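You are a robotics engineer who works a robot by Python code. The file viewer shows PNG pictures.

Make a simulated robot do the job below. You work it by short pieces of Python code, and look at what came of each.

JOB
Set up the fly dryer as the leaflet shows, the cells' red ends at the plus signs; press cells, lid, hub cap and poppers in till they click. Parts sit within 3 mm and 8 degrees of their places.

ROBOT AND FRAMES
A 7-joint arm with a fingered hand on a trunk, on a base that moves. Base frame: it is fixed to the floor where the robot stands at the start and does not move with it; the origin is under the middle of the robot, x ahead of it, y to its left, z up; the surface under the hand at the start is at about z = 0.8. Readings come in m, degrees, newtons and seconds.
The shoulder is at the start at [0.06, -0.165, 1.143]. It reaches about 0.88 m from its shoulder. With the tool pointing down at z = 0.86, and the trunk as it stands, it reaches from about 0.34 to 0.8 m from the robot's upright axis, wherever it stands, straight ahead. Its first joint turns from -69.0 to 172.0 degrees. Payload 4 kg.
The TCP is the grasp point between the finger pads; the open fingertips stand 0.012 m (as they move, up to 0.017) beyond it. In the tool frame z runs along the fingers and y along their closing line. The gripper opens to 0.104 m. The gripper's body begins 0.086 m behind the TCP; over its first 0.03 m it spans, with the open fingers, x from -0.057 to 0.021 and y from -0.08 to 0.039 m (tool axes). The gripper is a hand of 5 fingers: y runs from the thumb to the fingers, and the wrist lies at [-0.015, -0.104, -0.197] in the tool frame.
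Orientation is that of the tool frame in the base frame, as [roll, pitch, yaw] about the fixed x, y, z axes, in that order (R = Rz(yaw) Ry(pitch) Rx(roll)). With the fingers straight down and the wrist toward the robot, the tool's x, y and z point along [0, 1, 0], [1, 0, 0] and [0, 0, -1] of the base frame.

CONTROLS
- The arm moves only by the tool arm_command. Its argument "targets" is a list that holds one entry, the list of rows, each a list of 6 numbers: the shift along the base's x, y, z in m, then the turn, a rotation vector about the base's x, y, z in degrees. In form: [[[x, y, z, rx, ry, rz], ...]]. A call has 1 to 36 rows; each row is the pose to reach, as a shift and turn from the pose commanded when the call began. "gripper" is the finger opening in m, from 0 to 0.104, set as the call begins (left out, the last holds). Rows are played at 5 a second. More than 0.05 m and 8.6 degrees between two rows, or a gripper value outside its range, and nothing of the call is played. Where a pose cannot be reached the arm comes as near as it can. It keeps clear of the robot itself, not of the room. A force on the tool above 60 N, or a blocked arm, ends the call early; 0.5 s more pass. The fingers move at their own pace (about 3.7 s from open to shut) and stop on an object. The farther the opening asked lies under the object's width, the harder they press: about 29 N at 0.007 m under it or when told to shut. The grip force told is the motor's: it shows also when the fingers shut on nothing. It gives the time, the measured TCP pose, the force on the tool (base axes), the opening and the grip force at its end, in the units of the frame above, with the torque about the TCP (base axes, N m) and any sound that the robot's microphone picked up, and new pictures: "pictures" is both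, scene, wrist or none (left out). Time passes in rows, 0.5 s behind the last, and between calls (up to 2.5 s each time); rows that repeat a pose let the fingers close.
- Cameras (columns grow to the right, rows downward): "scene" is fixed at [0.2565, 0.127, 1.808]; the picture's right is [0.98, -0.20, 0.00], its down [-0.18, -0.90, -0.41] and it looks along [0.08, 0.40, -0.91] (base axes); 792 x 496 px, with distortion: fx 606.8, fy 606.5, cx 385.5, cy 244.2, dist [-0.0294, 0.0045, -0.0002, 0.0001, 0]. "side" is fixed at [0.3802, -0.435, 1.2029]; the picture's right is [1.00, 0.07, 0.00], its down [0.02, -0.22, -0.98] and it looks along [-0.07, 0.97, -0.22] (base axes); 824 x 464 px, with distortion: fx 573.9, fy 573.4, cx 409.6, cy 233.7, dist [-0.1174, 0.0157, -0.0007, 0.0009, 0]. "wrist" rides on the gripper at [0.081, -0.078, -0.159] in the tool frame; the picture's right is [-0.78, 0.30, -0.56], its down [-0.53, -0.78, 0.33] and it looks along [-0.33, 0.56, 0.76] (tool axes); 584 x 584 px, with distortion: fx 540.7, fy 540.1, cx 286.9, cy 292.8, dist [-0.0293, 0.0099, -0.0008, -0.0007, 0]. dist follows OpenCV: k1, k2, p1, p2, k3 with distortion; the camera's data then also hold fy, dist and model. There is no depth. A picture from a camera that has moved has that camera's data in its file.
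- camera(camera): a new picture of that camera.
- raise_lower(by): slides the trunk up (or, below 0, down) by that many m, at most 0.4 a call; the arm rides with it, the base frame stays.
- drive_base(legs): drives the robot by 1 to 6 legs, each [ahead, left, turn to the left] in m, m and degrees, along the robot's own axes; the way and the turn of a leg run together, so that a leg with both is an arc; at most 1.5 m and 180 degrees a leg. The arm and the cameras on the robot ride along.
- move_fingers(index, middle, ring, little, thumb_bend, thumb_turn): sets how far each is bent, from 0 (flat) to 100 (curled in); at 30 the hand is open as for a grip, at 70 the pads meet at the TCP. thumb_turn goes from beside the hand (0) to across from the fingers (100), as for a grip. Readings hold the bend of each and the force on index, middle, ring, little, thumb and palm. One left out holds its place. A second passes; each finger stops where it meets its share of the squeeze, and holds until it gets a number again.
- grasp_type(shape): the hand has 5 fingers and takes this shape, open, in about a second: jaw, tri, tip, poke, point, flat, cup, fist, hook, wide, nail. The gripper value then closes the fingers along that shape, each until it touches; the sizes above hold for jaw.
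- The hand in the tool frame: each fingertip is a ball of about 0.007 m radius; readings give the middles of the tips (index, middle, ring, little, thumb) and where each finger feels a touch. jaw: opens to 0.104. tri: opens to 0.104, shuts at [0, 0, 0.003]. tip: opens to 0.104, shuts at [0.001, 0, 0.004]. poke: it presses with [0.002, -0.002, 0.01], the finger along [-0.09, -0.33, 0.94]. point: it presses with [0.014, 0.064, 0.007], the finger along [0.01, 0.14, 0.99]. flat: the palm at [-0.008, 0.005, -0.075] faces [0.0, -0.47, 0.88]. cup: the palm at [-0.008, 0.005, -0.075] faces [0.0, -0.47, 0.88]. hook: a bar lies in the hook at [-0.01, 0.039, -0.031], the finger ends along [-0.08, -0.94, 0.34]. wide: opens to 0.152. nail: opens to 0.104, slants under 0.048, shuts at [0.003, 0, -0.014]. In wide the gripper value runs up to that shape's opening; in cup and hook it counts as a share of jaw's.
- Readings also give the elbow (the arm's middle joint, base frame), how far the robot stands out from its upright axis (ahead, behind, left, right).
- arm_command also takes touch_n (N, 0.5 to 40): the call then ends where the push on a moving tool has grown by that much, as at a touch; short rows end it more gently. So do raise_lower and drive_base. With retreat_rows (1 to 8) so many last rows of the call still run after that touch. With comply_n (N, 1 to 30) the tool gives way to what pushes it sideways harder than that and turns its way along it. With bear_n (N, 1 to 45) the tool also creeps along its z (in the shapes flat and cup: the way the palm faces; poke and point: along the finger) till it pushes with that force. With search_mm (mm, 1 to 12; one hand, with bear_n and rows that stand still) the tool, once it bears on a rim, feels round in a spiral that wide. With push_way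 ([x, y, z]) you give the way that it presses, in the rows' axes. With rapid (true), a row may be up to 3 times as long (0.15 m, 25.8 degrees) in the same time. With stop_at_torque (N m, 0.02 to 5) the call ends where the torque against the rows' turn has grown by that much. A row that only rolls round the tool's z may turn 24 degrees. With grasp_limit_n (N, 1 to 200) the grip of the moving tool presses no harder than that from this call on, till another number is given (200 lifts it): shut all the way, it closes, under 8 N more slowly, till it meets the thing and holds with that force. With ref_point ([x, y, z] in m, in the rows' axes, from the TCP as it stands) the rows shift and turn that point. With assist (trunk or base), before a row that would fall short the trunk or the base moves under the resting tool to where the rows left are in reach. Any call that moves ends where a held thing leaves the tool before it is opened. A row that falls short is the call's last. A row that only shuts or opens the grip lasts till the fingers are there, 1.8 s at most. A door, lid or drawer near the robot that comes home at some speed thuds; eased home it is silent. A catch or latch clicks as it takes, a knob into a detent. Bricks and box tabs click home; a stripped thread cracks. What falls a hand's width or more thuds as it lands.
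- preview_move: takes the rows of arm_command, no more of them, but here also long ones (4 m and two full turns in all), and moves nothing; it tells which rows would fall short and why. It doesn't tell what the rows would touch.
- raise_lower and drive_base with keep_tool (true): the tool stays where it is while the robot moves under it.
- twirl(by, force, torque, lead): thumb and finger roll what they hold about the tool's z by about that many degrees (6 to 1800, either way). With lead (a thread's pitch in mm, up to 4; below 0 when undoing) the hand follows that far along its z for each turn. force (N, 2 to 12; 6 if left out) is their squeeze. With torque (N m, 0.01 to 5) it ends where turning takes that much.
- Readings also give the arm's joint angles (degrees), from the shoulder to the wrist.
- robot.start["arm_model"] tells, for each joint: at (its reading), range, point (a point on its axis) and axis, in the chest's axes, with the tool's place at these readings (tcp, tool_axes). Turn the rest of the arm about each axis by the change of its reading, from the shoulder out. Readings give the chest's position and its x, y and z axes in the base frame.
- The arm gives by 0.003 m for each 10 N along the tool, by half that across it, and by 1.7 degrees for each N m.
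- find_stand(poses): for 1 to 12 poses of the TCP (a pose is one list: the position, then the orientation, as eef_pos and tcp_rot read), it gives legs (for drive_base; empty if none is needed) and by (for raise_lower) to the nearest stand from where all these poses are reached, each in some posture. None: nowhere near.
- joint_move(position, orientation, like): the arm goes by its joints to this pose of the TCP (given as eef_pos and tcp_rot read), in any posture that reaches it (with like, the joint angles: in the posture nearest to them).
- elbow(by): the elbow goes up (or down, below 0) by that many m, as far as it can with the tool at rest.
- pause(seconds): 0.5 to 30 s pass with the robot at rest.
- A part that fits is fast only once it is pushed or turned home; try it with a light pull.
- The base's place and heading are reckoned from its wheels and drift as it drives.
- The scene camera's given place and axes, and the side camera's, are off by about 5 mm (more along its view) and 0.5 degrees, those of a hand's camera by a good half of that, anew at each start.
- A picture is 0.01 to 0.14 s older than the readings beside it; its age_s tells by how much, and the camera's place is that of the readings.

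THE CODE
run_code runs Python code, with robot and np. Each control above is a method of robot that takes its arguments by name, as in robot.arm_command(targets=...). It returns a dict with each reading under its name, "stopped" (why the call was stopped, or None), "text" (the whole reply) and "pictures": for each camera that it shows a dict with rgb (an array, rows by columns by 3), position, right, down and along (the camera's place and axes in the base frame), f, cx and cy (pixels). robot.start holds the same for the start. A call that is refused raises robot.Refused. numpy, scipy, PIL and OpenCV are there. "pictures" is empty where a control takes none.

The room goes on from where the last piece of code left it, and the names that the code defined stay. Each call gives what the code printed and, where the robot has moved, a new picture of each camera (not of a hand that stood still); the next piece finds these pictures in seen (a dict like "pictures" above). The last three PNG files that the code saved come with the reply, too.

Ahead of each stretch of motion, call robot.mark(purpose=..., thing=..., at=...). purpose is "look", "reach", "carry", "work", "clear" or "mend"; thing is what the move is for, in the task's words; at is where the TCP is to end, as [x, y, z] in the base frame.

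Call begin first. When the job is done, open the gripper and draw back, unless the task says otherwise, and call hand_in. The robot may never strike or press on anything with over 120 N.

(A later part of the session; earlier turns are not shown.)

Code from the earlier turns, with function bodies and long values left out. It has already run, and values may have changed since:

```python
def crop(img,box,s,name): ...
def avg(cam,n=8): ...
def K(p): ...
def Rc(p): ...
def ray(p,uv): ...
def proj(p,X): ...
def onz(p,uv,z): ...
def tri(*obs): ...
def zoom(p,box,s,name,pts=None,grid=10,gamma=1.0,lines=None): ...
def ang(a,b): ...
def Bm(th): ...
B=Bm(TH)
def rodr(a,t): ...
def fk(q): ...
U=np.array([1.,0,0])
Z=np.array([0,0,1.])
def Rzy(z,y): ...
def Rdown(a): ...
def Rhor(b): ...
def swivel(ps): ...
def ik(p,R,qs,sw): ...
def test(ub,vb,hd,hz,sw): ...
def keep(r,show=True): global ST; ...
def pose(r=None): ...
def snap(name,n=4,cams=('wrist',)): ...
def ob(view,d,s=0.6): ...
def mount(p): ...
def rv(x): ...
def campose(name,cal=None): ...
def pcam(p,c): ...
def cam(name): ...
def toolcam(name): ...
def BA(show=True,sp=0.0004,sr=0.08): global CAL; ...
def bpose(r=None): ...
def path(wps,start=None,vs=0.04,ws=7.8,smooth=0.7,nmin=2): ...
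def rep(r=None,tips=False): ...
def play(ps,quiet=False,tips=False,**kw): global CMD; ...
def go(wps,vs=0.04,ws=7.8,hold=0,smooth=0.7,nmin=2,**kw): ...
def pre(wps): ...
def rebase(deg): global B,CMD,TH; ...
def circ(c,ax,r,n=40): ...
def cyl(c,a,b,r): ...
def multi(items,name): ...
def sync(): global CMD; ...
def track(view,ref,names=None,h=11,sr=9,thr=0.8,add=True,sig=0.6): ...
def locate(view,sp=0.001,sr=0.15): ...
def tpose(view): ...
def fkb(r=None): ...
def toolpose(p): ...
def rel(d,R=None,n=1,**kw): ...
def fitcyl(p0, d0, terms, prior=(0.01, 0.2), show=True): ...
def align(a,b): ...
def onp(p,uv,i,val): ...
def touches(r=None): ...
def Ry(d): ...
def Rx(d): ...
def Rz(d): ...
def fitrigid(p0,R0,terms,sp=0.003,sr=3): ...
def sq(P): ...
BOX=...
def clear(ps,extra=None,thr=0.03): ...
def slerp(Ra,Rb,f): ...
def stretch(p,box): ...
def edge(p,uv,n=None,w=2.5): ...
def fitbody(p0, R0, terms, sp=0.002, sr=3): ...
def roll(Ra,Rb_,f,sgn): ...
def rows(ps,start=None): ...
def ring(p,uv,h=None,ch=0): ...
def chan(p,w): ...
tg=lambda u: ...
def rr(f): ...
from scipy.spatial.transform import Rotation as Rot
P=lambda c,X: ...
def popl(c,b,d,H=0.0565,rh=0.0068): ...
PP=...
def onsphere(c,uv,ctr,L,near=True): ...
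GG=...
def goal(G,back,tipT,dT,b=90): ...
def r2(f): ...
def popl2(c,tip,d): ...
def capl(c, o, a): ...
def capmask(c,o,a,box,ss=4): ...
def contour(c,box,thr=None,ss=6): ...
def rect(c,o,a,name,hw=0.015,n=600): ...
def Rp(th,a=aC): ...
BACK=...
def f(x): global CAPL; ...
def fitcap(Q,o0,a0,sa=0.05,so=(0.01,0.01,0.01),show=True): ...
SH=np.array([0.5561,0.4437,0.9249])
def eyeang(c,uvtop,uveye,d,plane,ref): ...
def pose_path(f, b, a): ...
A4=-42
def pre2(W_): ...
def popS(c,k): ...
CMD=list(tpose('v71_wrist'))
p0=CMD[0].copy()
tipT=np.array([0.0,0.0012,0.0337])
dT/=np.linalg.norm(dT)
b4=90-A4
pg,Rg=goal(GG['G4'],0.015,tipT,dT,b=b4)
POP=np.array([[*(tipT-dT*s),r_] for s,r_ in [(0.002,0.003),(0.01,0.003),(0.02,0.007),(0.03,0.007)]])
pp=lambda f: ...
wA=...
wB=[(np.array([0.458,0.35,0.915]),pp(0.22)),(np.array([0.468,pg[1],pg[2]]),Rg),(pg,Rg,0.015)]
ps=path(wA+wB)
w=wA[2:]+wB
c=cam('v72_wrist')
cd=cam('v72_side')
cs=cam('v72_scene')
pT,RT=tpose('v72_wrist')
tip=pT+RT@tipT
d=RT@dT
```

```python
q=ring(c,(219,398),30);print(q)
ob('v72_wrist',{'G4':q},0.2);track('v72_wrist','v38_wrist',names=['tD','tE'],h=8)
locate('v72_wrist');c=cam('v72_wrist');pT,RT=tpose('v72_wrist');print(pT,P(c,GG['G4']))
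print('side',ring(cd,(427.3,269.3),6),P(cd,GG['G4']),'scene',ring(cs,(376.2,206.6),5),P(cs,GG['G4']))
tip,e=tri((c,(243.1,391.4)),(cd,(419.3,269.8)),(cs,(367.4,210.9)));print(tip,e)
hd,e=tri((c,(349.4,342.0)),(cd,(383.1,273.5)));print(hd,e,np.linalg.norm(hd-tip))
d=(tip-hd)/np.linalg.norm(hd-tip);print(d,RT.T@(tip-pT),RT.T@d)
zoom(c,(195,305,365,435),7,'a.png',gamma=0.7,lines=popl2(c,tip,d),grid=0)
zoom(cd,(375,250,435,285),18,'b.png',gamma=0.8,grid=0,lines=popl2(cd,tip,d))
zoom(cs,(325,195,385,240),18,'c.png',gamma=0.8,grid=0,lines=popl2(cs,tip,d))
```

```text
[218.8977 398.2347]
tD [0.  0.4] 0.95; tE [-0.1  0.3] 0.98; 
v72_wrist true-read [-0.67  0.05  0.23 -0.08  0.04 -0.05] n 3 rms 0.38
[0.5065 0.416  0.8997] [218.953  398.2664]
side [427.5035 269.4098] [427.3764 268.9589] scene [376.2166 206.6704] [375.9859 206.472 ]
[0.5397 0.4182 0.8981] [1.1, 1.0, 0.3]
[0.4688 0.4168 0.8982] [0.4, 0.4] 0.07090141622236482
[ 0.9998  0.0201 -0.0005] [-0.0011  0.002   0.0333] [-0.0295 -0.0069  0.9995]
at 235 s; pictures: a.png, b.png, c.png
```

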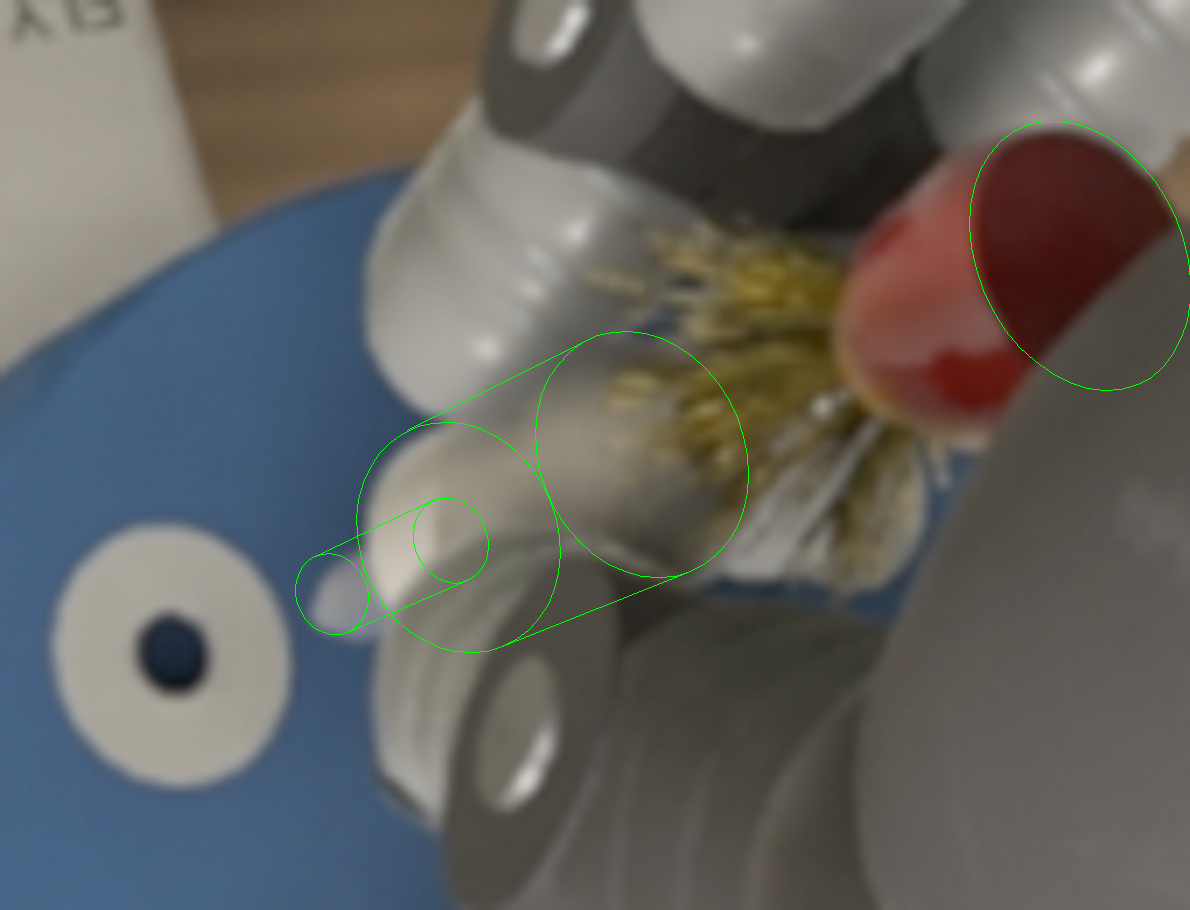

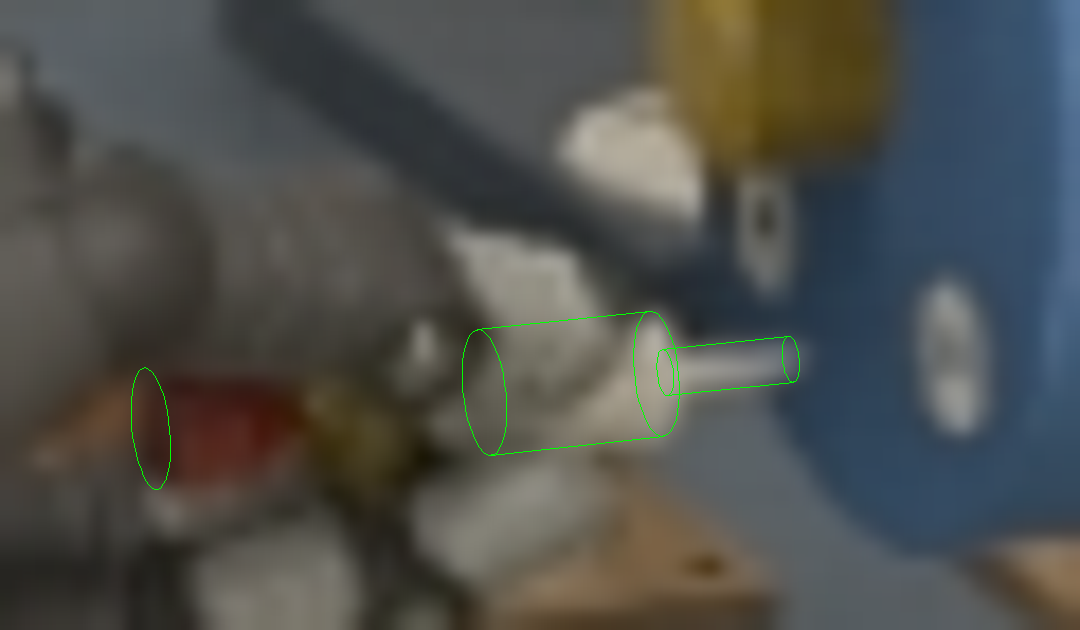

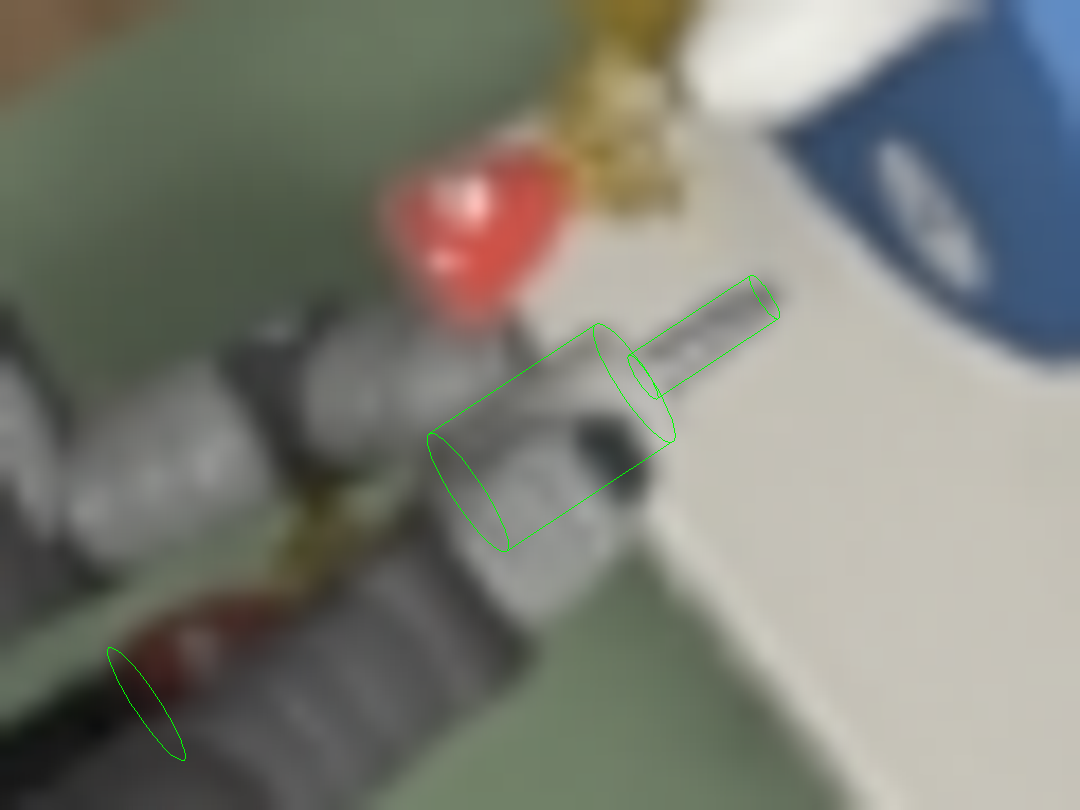

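```python
tip=np.array([0.5397,0.4183,0.8983])
tipT=RT.T@(tip-pT);dT=RT.T@d
CMD=[pT.copy(),RT.copy()]
p1_,R1_=goal(GG['G4'],0.006,tipT,dT,b=b4);p2_,_=goal(GG['G4'],-0.014,tipT,dT,b=b4)
print(p1_,p2_)
r=go([(p1_,R1_,0.005),(p2_,R1_,0.003)],touch_n=3,tips=True)
W=snap('v73',4,('wrist','side','scene'))
track('v73_wrist','v72_wrist',names=['tD','tE'],h=8);locate('v73_wrist');print(tpose('v73_wrist')[0])
c=cam('v73_wrist');cd=cam('v73_side');cs=cam('v73_scene')
seat=lambda c,k: popl2(c,GG[k]+U*0.0157,U)
zoom(c,(195,295,365,425),7,'a.png',gamma=0.8,lines=seat(c,'G4'),grid=0)
zoom(cd,(385,235,445,285),18,'b.png',gamma=0.8,grid=0,lines=seat(cd,'G4'))
```

```text
[0.5168 0.415  0.8992] [0.5368 0.415  0.8992]
t 237.1 p [0.5373 0.4162 0.8996] dev mm [0.5 1.2 0.4] deg [ 0.03 -0.09  0.45] F [-0.   0.1 -0.6] T [ 0.03 -0.   -0.03]
   gap 0.0077 grip 9.9 tri ff [4.0, 4.8, 0.1, 0.1, 7.9, 0.0] q [60.4, 32.4, -106.4, 107.1, -15.9, -53.2, -34.9] elb [0.29 0.06 1.11] base [-0.1888, 0.3556, 24.9] 1.2679
   bend [69.0, 69.0, 100.0, 100.0, 67.0, 100.0] tips [[0.0076, 0.0073, 0.0036], [-0.0085, 0.0085, 0.0033], [-0.0251, -0.0047, -0.0646], [-0.0372, -0.0064, -0.0704], [0.0, -0.0105, 0.0018]]
   >> touch: [[0.0044, 0.0051, 0.0036], [-0.0062, 0.0058, 0.0036], -, -, [0.0008, -0.0051, 0.0017]]
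   >> joints allow a turn about the tool's z of: [200.0, -130.0]
tD [2.1 1.3] 0.96; tE [2.1 1.2] 0.96; 
v73_wrist true-read [ 0.17 -0.79 -0.8  -0.02  0.01 -0.02] n 2 rms 0.14
[0.5376 0.4164 0.8987]
at 237 s; pictures: scene, wrist, side, a.png, b.png
```

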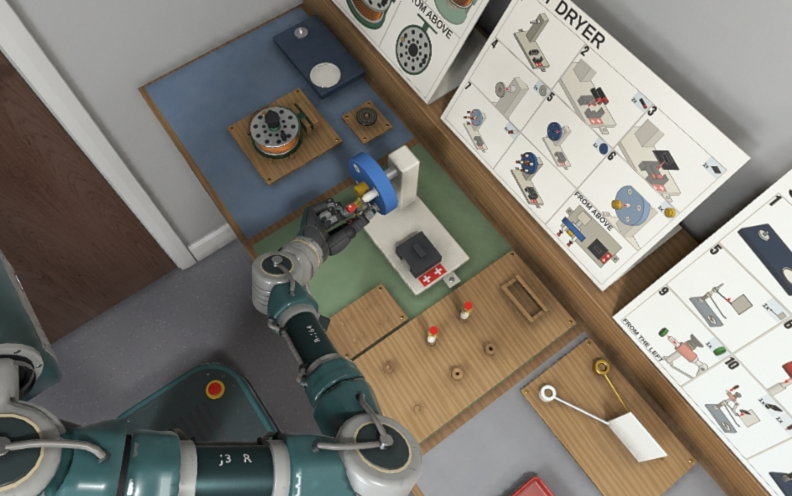

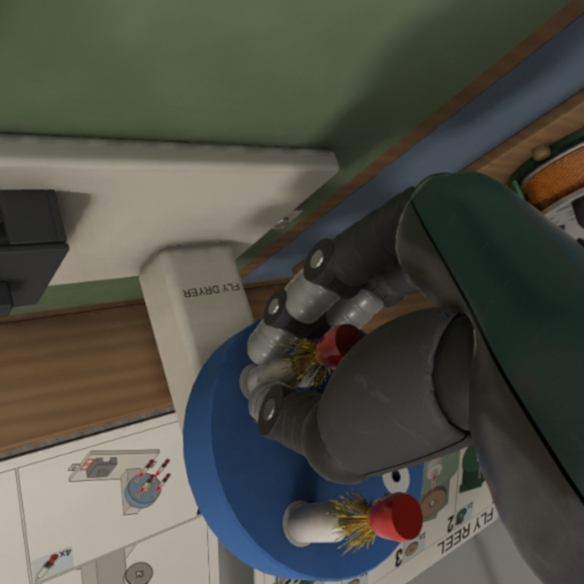

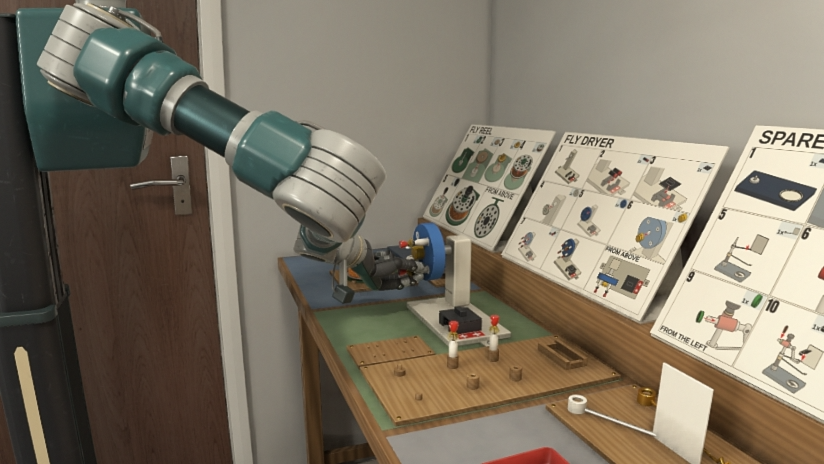

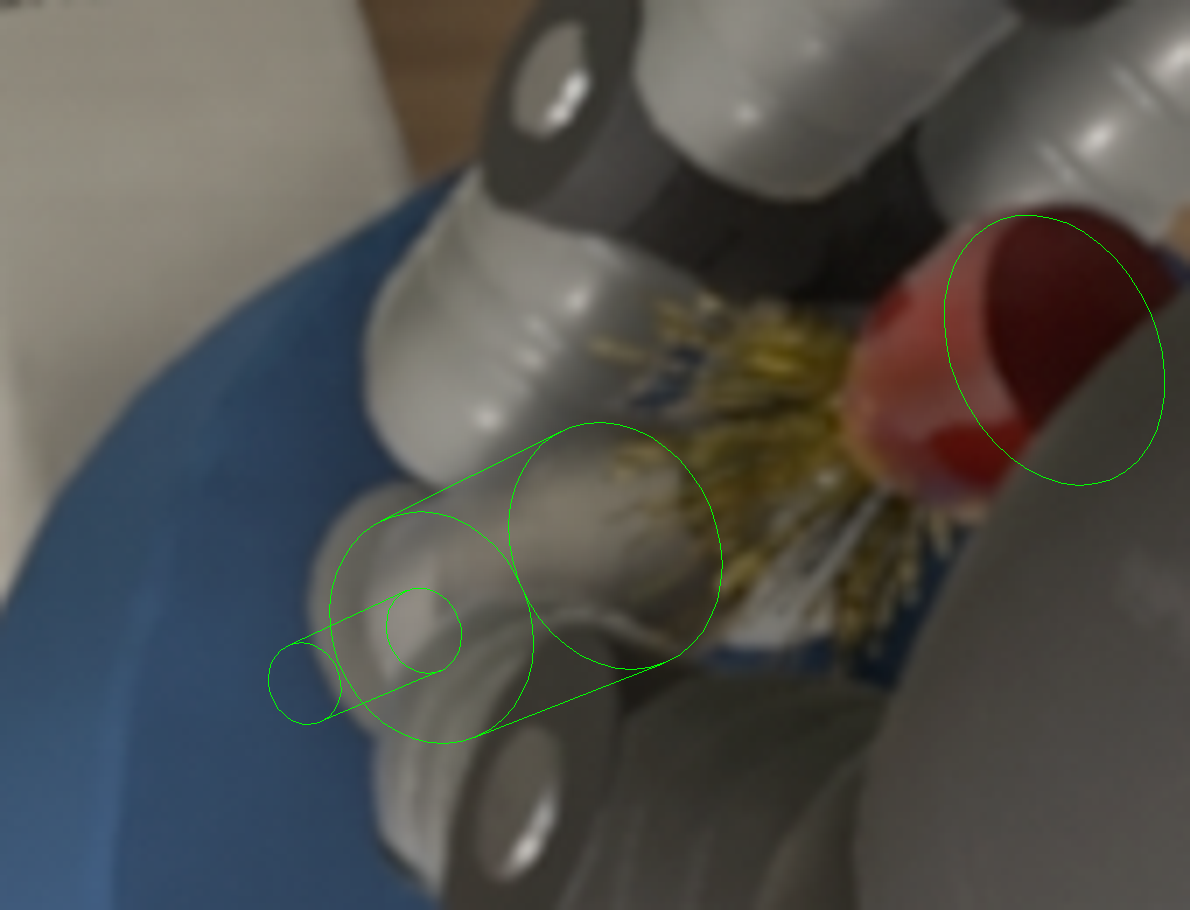

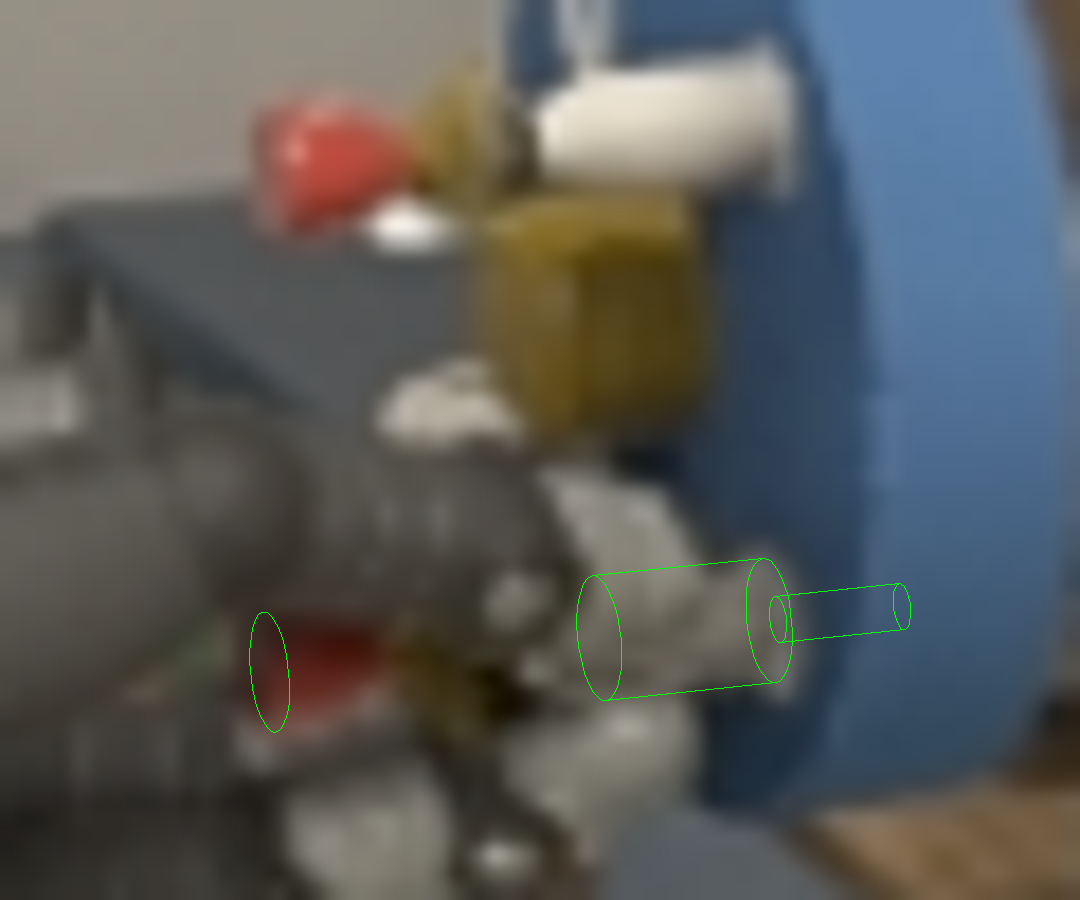

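```python
CMD=list(tpose('v73_wrist'))
robot.mark(purpose='work',thing='popper',at=(B@(CMD[0]+U*0.003)).tolist())
r=go([(CMD[0]+U*0.0062,None,0.0013)],tips=True)
W=snap('v74',4,('wrist','side','scene'))
track('v74_wrist','v72_wrist',names=['tD','tE'],h=8);locate('v74_wrist');print(tpose('v74_wrist')[0])
c=cam('v74_wrist');cd=cam('v74_side');cs=cam('v74_scene')
zoom(c,(195,295,365,425),7,'a.png',gamma=0.8,lines=seat(c,'G4'),grid=0)
zoom(cd,(385,235,445,285),18,'b.png',gamma=0.8,grid=0,lines=seat(cd,'G4'))
```

```text
t 238.8 p [0.5402 0.4151 0.8978] dev mm [-3.6 -1.3 -0.9] deg [-0.24 -0.1  -0.32] F [-4.7 -0.7 -1.7] T [-0.01  0.04  0.01]
   gap 0.0073 grip 9.5 tri ff [4.8, 5.0, 0.1, 0.0, 8.4, 0.0] q [60.5, 32.0, -106.2, 106.2, -15.6, -53.0, -35.0] elb [0.3  0.07 1.12] base [-0.1889, 0.3556, 24.9] 1.2676
   bend [70.0, 69.0, 100.0, 100.0, 67.0, 100.0] tips [[0.0076, 0.0073, 0.0036], [-0.0085, 0.0085, 0.0033], [-0.0251, -0.0047, -0.0646], [-0.0372, -0.0064, -0.0704], [0.0001, -0.0111, 0.0013]]
   >> touch: [[0.0057, 0.005, 0.0029], [-0.005, 0.0057, 0.0061], -, -, [0.0001, -0.005, 0.0017]]
   >> joints allow a turn about the tool's z of: [190.0, -130.0]
   >> heard: snap
tD [-0.   1.4] 0.96; tE [-0.1  1.3] 0.91; 
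v74_wrist true-read [-0.21  0.11 -0.6  -0.    0.02  0.01] n 2 rms 0.14
[0.5403 0.4161 0.8976]
at 239 s; pictures: scene, wrist, side, a.png, b.png
```

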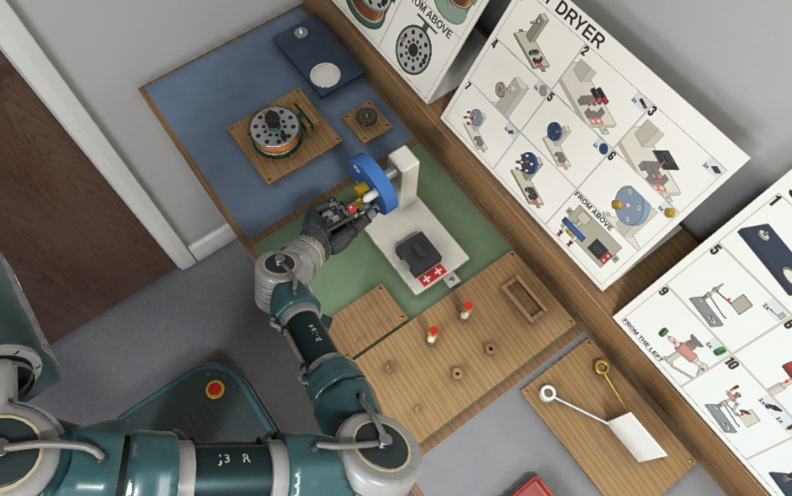

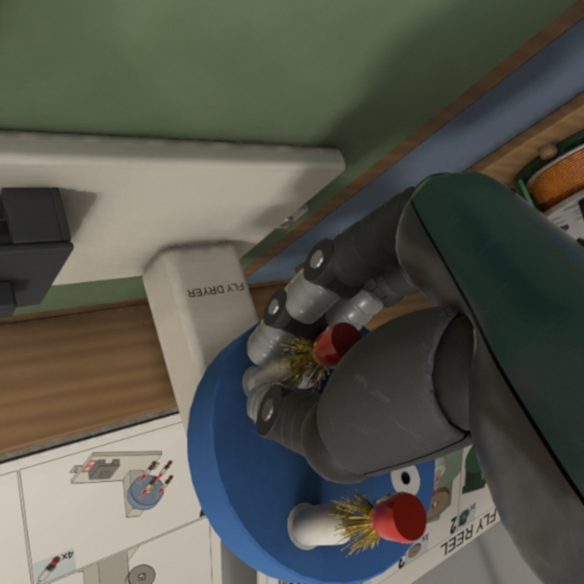

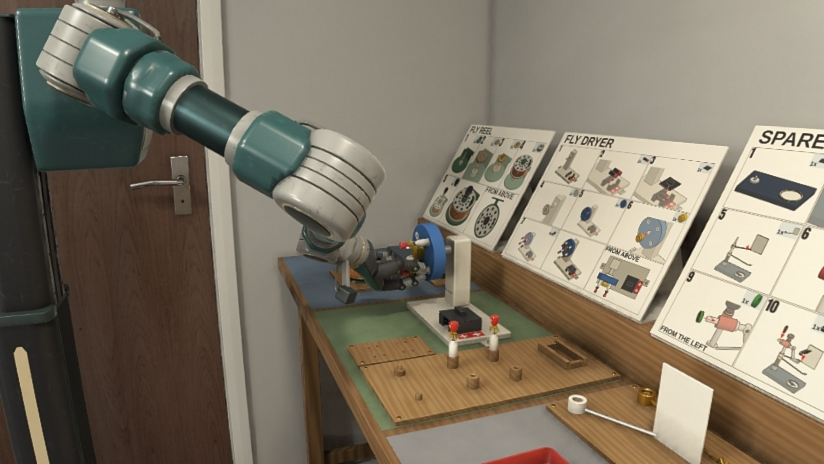

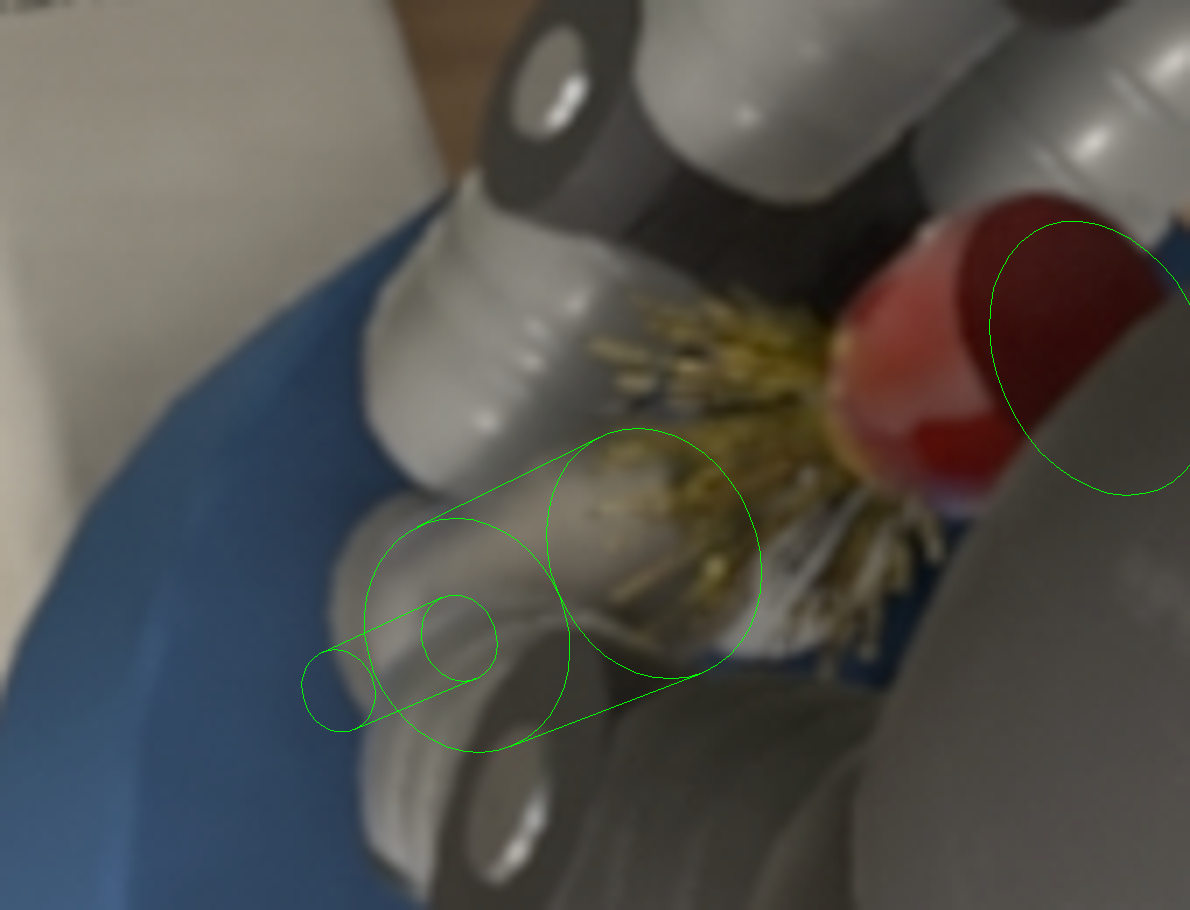

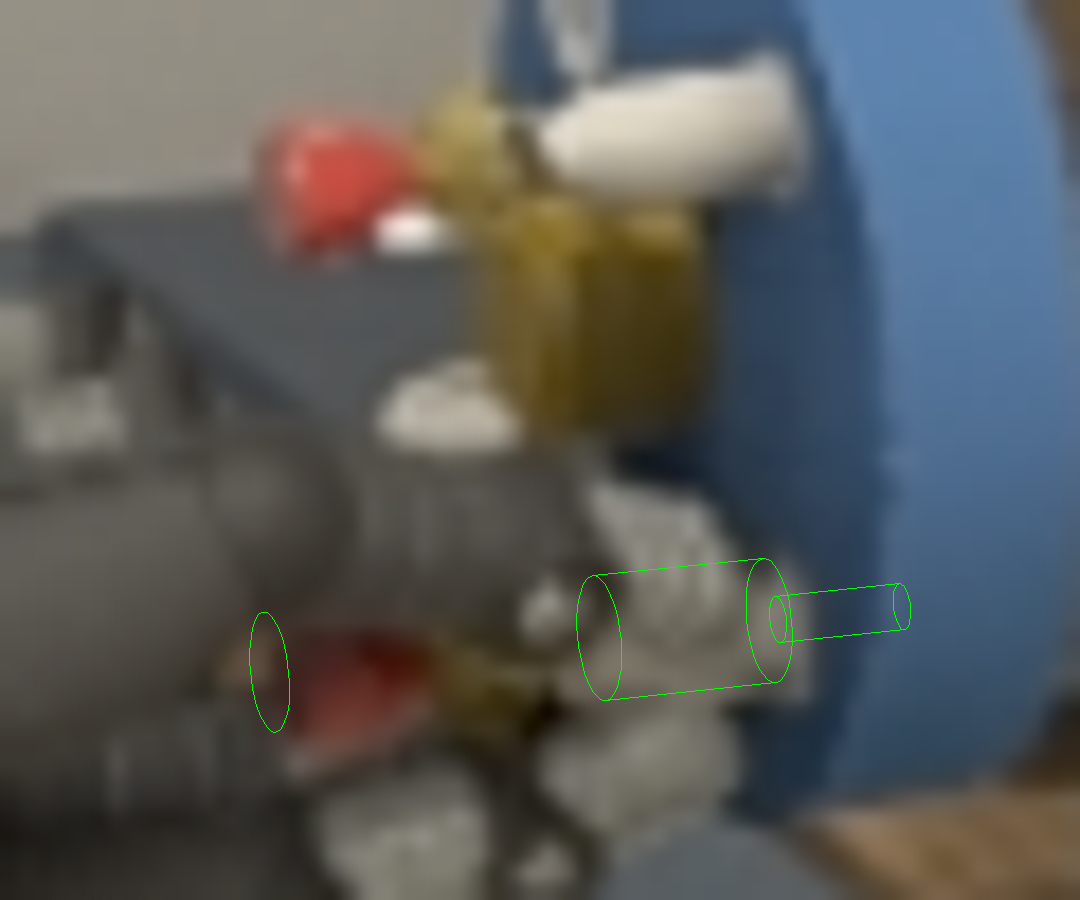

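```python
tgt=np.array([0.474,0.4155,0.8985])
robot.mark(purpose='clear',thing='popper',at=(B@tgt).tolist())
r=go([(CMD[0]-U*0.0028,None)],gripper=0.030,tips=True)
assert ST['grasp_force']<1
r=go([(CMD[0]+[-0.012,0,0],None,0.008),(tgt,None,0.02)],tips=True)
W=snap('v75',5,('wrist','side','scene'))
track('v75_wrist','v72_wrist',names=['tD','tE'],h=8);locate('v75_wrist');print(tpose('v75_wrist')[0])
c=cam('v75_wrist');cd=cam('v75_side');cs=cam('v75_scene')
zoom(c,(120,330,350,570),5,'a.png',gamma=0.8,lines=seat(c,'G4')+seat(c,'G2')+capl(c,SH,U),grid=0)
zoom(cd,(385,225,445,285),18,'b.png',gamma=0.8,grid=0,lines=seat(cd,'G4')+seat(cd,'G2')+capl(cd,SH,U))
```

```text
t 239.6 p [0.5404 0.416  0.8998] dev mm [-0.6 -0.4  1.1] deg [-0.24 -0.25 -0.36] F [-0.2  0.2 -0.6] T [-0.   -0.01 -0.05]
   gap 0.0128 grip 0.1 tri ff [0.2, 0.0, 0.0, 0.0, 0.0, 0.0] q [60.3, 32.0, -106.1, 106.5, -15.9, -53.6, -35.1] elb [0.29 0.07 1.12] base [-0.1887, 0.3557, 24.9] 1.2675
   bend [67.0, 67.0, 100.0, 100.0, 65.0, 100.0] tips [[0.0094, 0.0117, 0.0041], [-0.01, 0.0129, 0.003], [-0.0251, -0.0047, -0.0646], [-0.0372, -0.0064, -0.0704], [-0.0003, -0.0139, 0.0033]]
   >> joints allow a turn about the tool's z of: [200.0, -130.0]
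t 241.3 p [0.4738 0.4142 0.8994] dev mm [-0.2 -1.3  0.9] deg [-0.24 -0.18 -0.29] F [ 1.  -0.  -0.6] T [-0.01  0.    0.01]
   gap 0.0323 grip 0.0 tri ff [0.1, 0.0, 0.1, 0.0, 0.0, 0.0] q [56.0, 34.2, -108.5, 116.1, -21.4, -62.3, -35.0] elb [0.28 0.06 1.1 ] base [-0.1888, 0.3556, 24.9] 1.2693
   bend [58.0, 59.0, 95.0, 96.0, 57.0, 100.0] tips [[0.0093, 0.0222, 0.0043], [-0.0092, 0.0223, 0.0025], [-0.0252, -0.0068, -0.0548], [-0.0372, -0.008, -0.0621], [0.0005, -0.0227, 0.002]]
   >> joints allow a turn about the tool's z of: [200.0, -110.0]
tD [0.4 2.4] 0.99; tE [0.3 2.1] 0.96; 
v75_wrist true-read [-0.2   0.04 -1.18 -0.01  0.05  0.  ] n 2 rms 0.24
[0.4734 0.4148 0.8986]
at 241 s; pictures: scene, wrist, side, a.png, b.png
```

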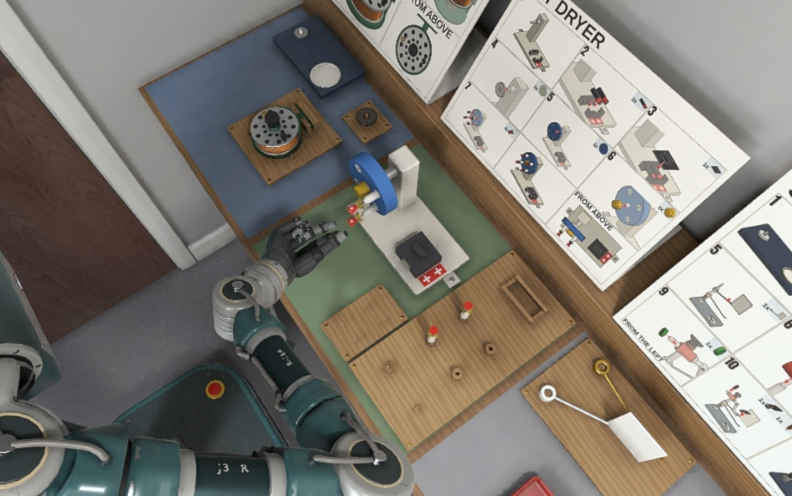

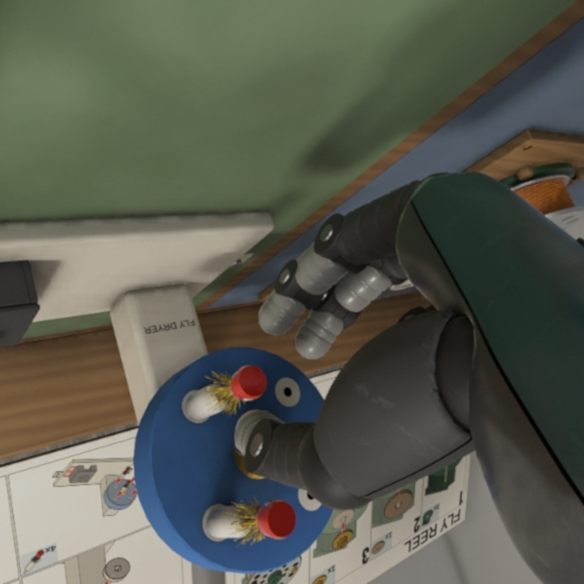

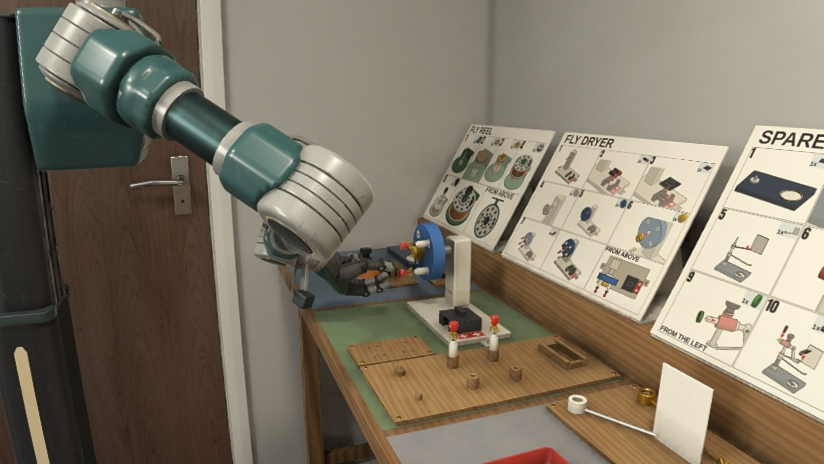

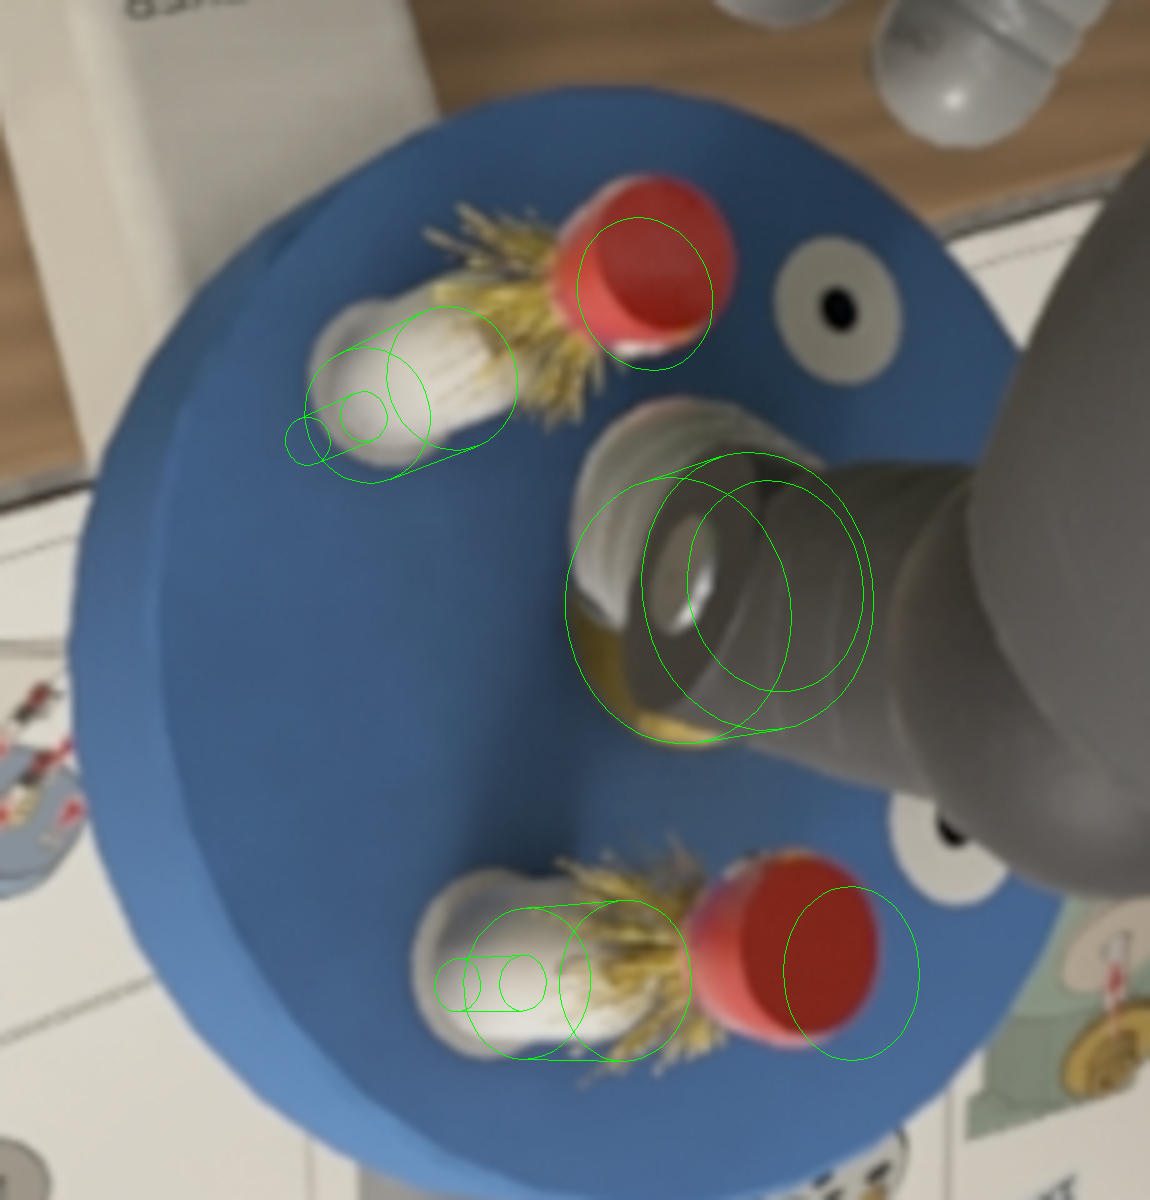

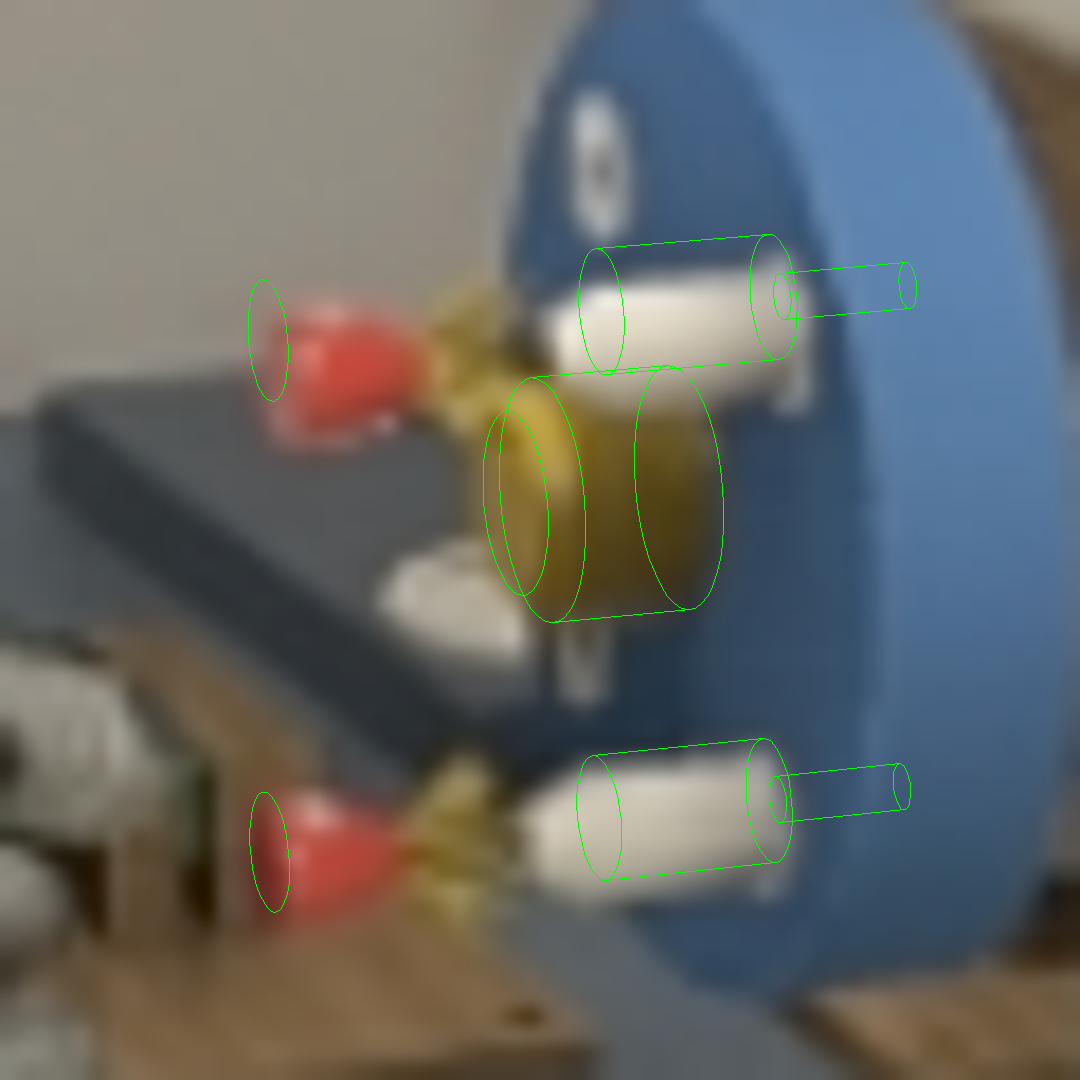

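```python
G0={k:v.copy() for k,v in GG.items()}
def wang(X,k):
    a=X[1:]-SH[1:];n={'G1':(1,1),'G2':(-1,1),'G3':(1,-1),'G4':(-1,-1)}[k]
    return round(np.degrees(np.arctan2(n[0]*a[1]-n[1]*a[0],n[0]*a[0]+n[1]*a[1])),2),round(np.linalg.norm(a),4)
X=onp(c,ring(c,(287.6,391.6),22),0,0.5561);print(X,wang(X,'G3'))
X=onp(c,(310.6,494.5),0,0.5561);print(X,wang(X,'G1'))
X=onp(cs,ring(cs,P(cs,GG['G1']),6),0,0.5561);print(X,wang(X,'G1'))
def Gat(k,ang):
    n=np.array({'G1':(1,1),'G2':(-1,1),'G3':(1,-1),'G4':(-1,-1)}[k])*0.02705;t=np.radians(ang)
    return SH+np.array([0,n[0]*np.cos(t)-n[1]*np.sin(t),n[0]*np.sin(t)+n[1]*np.cos(t)])
def qbox(G): return [0.499,0.556,G[1]-0.008,G[1]+0.008,G[2]-0.008,G[2]+0.008]
BOX['q2']=qbox(Gat('G2',5.5));BOX['q4']=qbox(Gat('G4',5.5))
tipT=np.array([-0.0008,0.0018,0.0333]);dT=np.array([-0.02,-0.01,1.0]);dT/=np.linalg.norm(dT)
for b in (100,110,120,135):
    print('G1',b,end=' ');clear([goal(Gat('G1',5.5),-0.017,tipT,dT,b=b)],BACK)
    print('  pick p2',end=' ');clear([(np.array([*PP['p2'],0.844])-Rdown(90-b)@np.array([0,0.0025,0]),Rdown(90-b))],BACK)
for b in (35,45,55,65):
    BOX['q1']=qbox(Gat('G1',5.5))
    print('G3',b,end=' ');clear([goal(Gat('G3',5.5),-0.017,tipT,dT,b=b)],BACK)
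    pre2([goal(Gat('G3',5.5),0.06,tipT,dT,b=b),goal(Gat('G3',5.5),-0.017,tipT,dT,b=b)])
BOX.pop('q1')
```

```text
[0.5561 0.4733 0.9011] (np.float64(6.16), np.float64(0.038))
[0.5561 0.4676 0.955 ] (np.float64(6.56), np.float64(0.0384))
[0.5561 0.4674 0.9545] (np.float64(6.29), np.float64(0.0379))
G1 100 clearance (m,row,sphere): {'shaft': (0.0051, 0, 0), 'washer': (0.0286, 0, 0), 'wheel2': (0.0043, 0, 1), 'cap2': (-0.0006, 0, 0), 'q4': (0.0257, 0, 5)} rows 1
  pick p2 clearance (m,row,sphere): {'table': (0.03, 0, 0), 'p1': (0.0043, 0, 13), 'p2': (0.0055, 0, 1), 'boards': (0.023, 0, 0)} rows 1
G1 110 clearance (m,row,sphere): {'shaft': (0.0095, 0, 0), 'washer': (0.0287, 0, 0), 'wheel2': (0.004, 0, 2), 'cap2': (0.0038, 0, 0)} rows 1
  pick p2 clearance (m,row,sphere): {'table': (0.03, 0, 0), 'p1': (0.0078, 0, 13), 'p2': (0.0045, 0, 1), 'boards': (0.023, 0, 0)} rows 1
G1 120 clearance (m,row,sphere): {'shaft': (0.0139, 0, 0), 'washer': (0.0293, 0, 0), 'wheel2': (0.0039, 0, 2), 'q2': (0.0293, 0, 2), 'cap2': (0.0082, 0, 0)} rows 1
  pick p2 clearance (m,row,sphere): {'table': (0.03, 0, 0), 'p1': (0.0146, 0, 13), 'p2': (0.0039, 0, 10), 'boards': (0.023, 0, 0)} rows 1
G1 135 clearance (m,row,sphere): {'shaft': (0.0201, 0, 0), 'wheel2': (0.0039, 0, 2), 'q2': (0.0197, 0, 12), 'cap2': (0.0144, 0, 0)} rows 1
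  pick p2 clearance (m,row,sphere): {'table': (0.03, 0, 0), 'p1': (0.0254, 0, 12), 'p2': (0.0037, 0, 10), 'boards': (0.023, 0, 0)} rows 1
G3 35 clearance (m,row,sphere): {'shaft': (0.0154, 0, 0), 'washer': (0.0296, 0, 0), 'wheel2': (0.0039, 0, 2), 'cap2': (0.0104, 0, 0), 'q4': (-0.0069, 0, 5), 'q1': (0.0267, 0, 12)} rows 1
every row is in reach
fingertips at the last pose, as now bent (base frame): [[0.3, 0.638, 0.897], [0.295, 0.647, 0.882], [0.228, 0.654, 0.885], [0.219, 0.658, 0.875], [0.281, 0.675, 0.915]]
G3 45 clearance (m,row,sphere): {'shaft': (0.0195, 0, 0), 'wheel2': (0.0039, 0, 2), 'cap2': (0.0145, 0, 0), 'q4': (0.0013, 0, 5), 'q1': (0.0197, 0, 12)} rows 1
every row is in reach
fingertips at the last pose, as now bent (base frame): [[0.299, 0.639, 0.893], [0.293, 0.65, 0.881], [0.227, 0.656, 0.889], [0.217, 0.661, 0.881], [0.282, 0.673, 0.918]]
G3 55 clearance (m,row,sphere): {'shaft': (0.0234, 0, 0), 'wheel2': (0.0039, 0, 2), 'cap2': (0.0183, 0, 0), 'q4': (0.0091, 0, 3), 'q1': (0.0124, 0, 12)} rows 1
every row is in reach
fingertips at the last pose, as now bent (base frame): [[0.299, 0.641, 0.89], [0.292, 0.654, 0.88], [0.227, 0.657, 0.894], [0.216, 0.664, 0.887], [0.283, 0.67, 0.921]]
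G3 65 clearance (m,row,sphere): {'shaft': (0.0253, 0, 2), 'wheel2': (0.0039, 0, 2), 'cap2': (0.0196, 0, 2), 'q4': (0.0159, 0, 3), 'q1': (0.0051, 0, 12)} rows 1
every row is in reach
fingertips at the last pose, as now bent (base frame): [[0.298, 0.643, 0.887], [0.29, 0.657, 0.879], [0.226, 0.658, 0.898], [0.215, 0.666, 0.894], [0.285, 0.666, 0.923]]
at 241 s; pictures: scene, wrist, side
```

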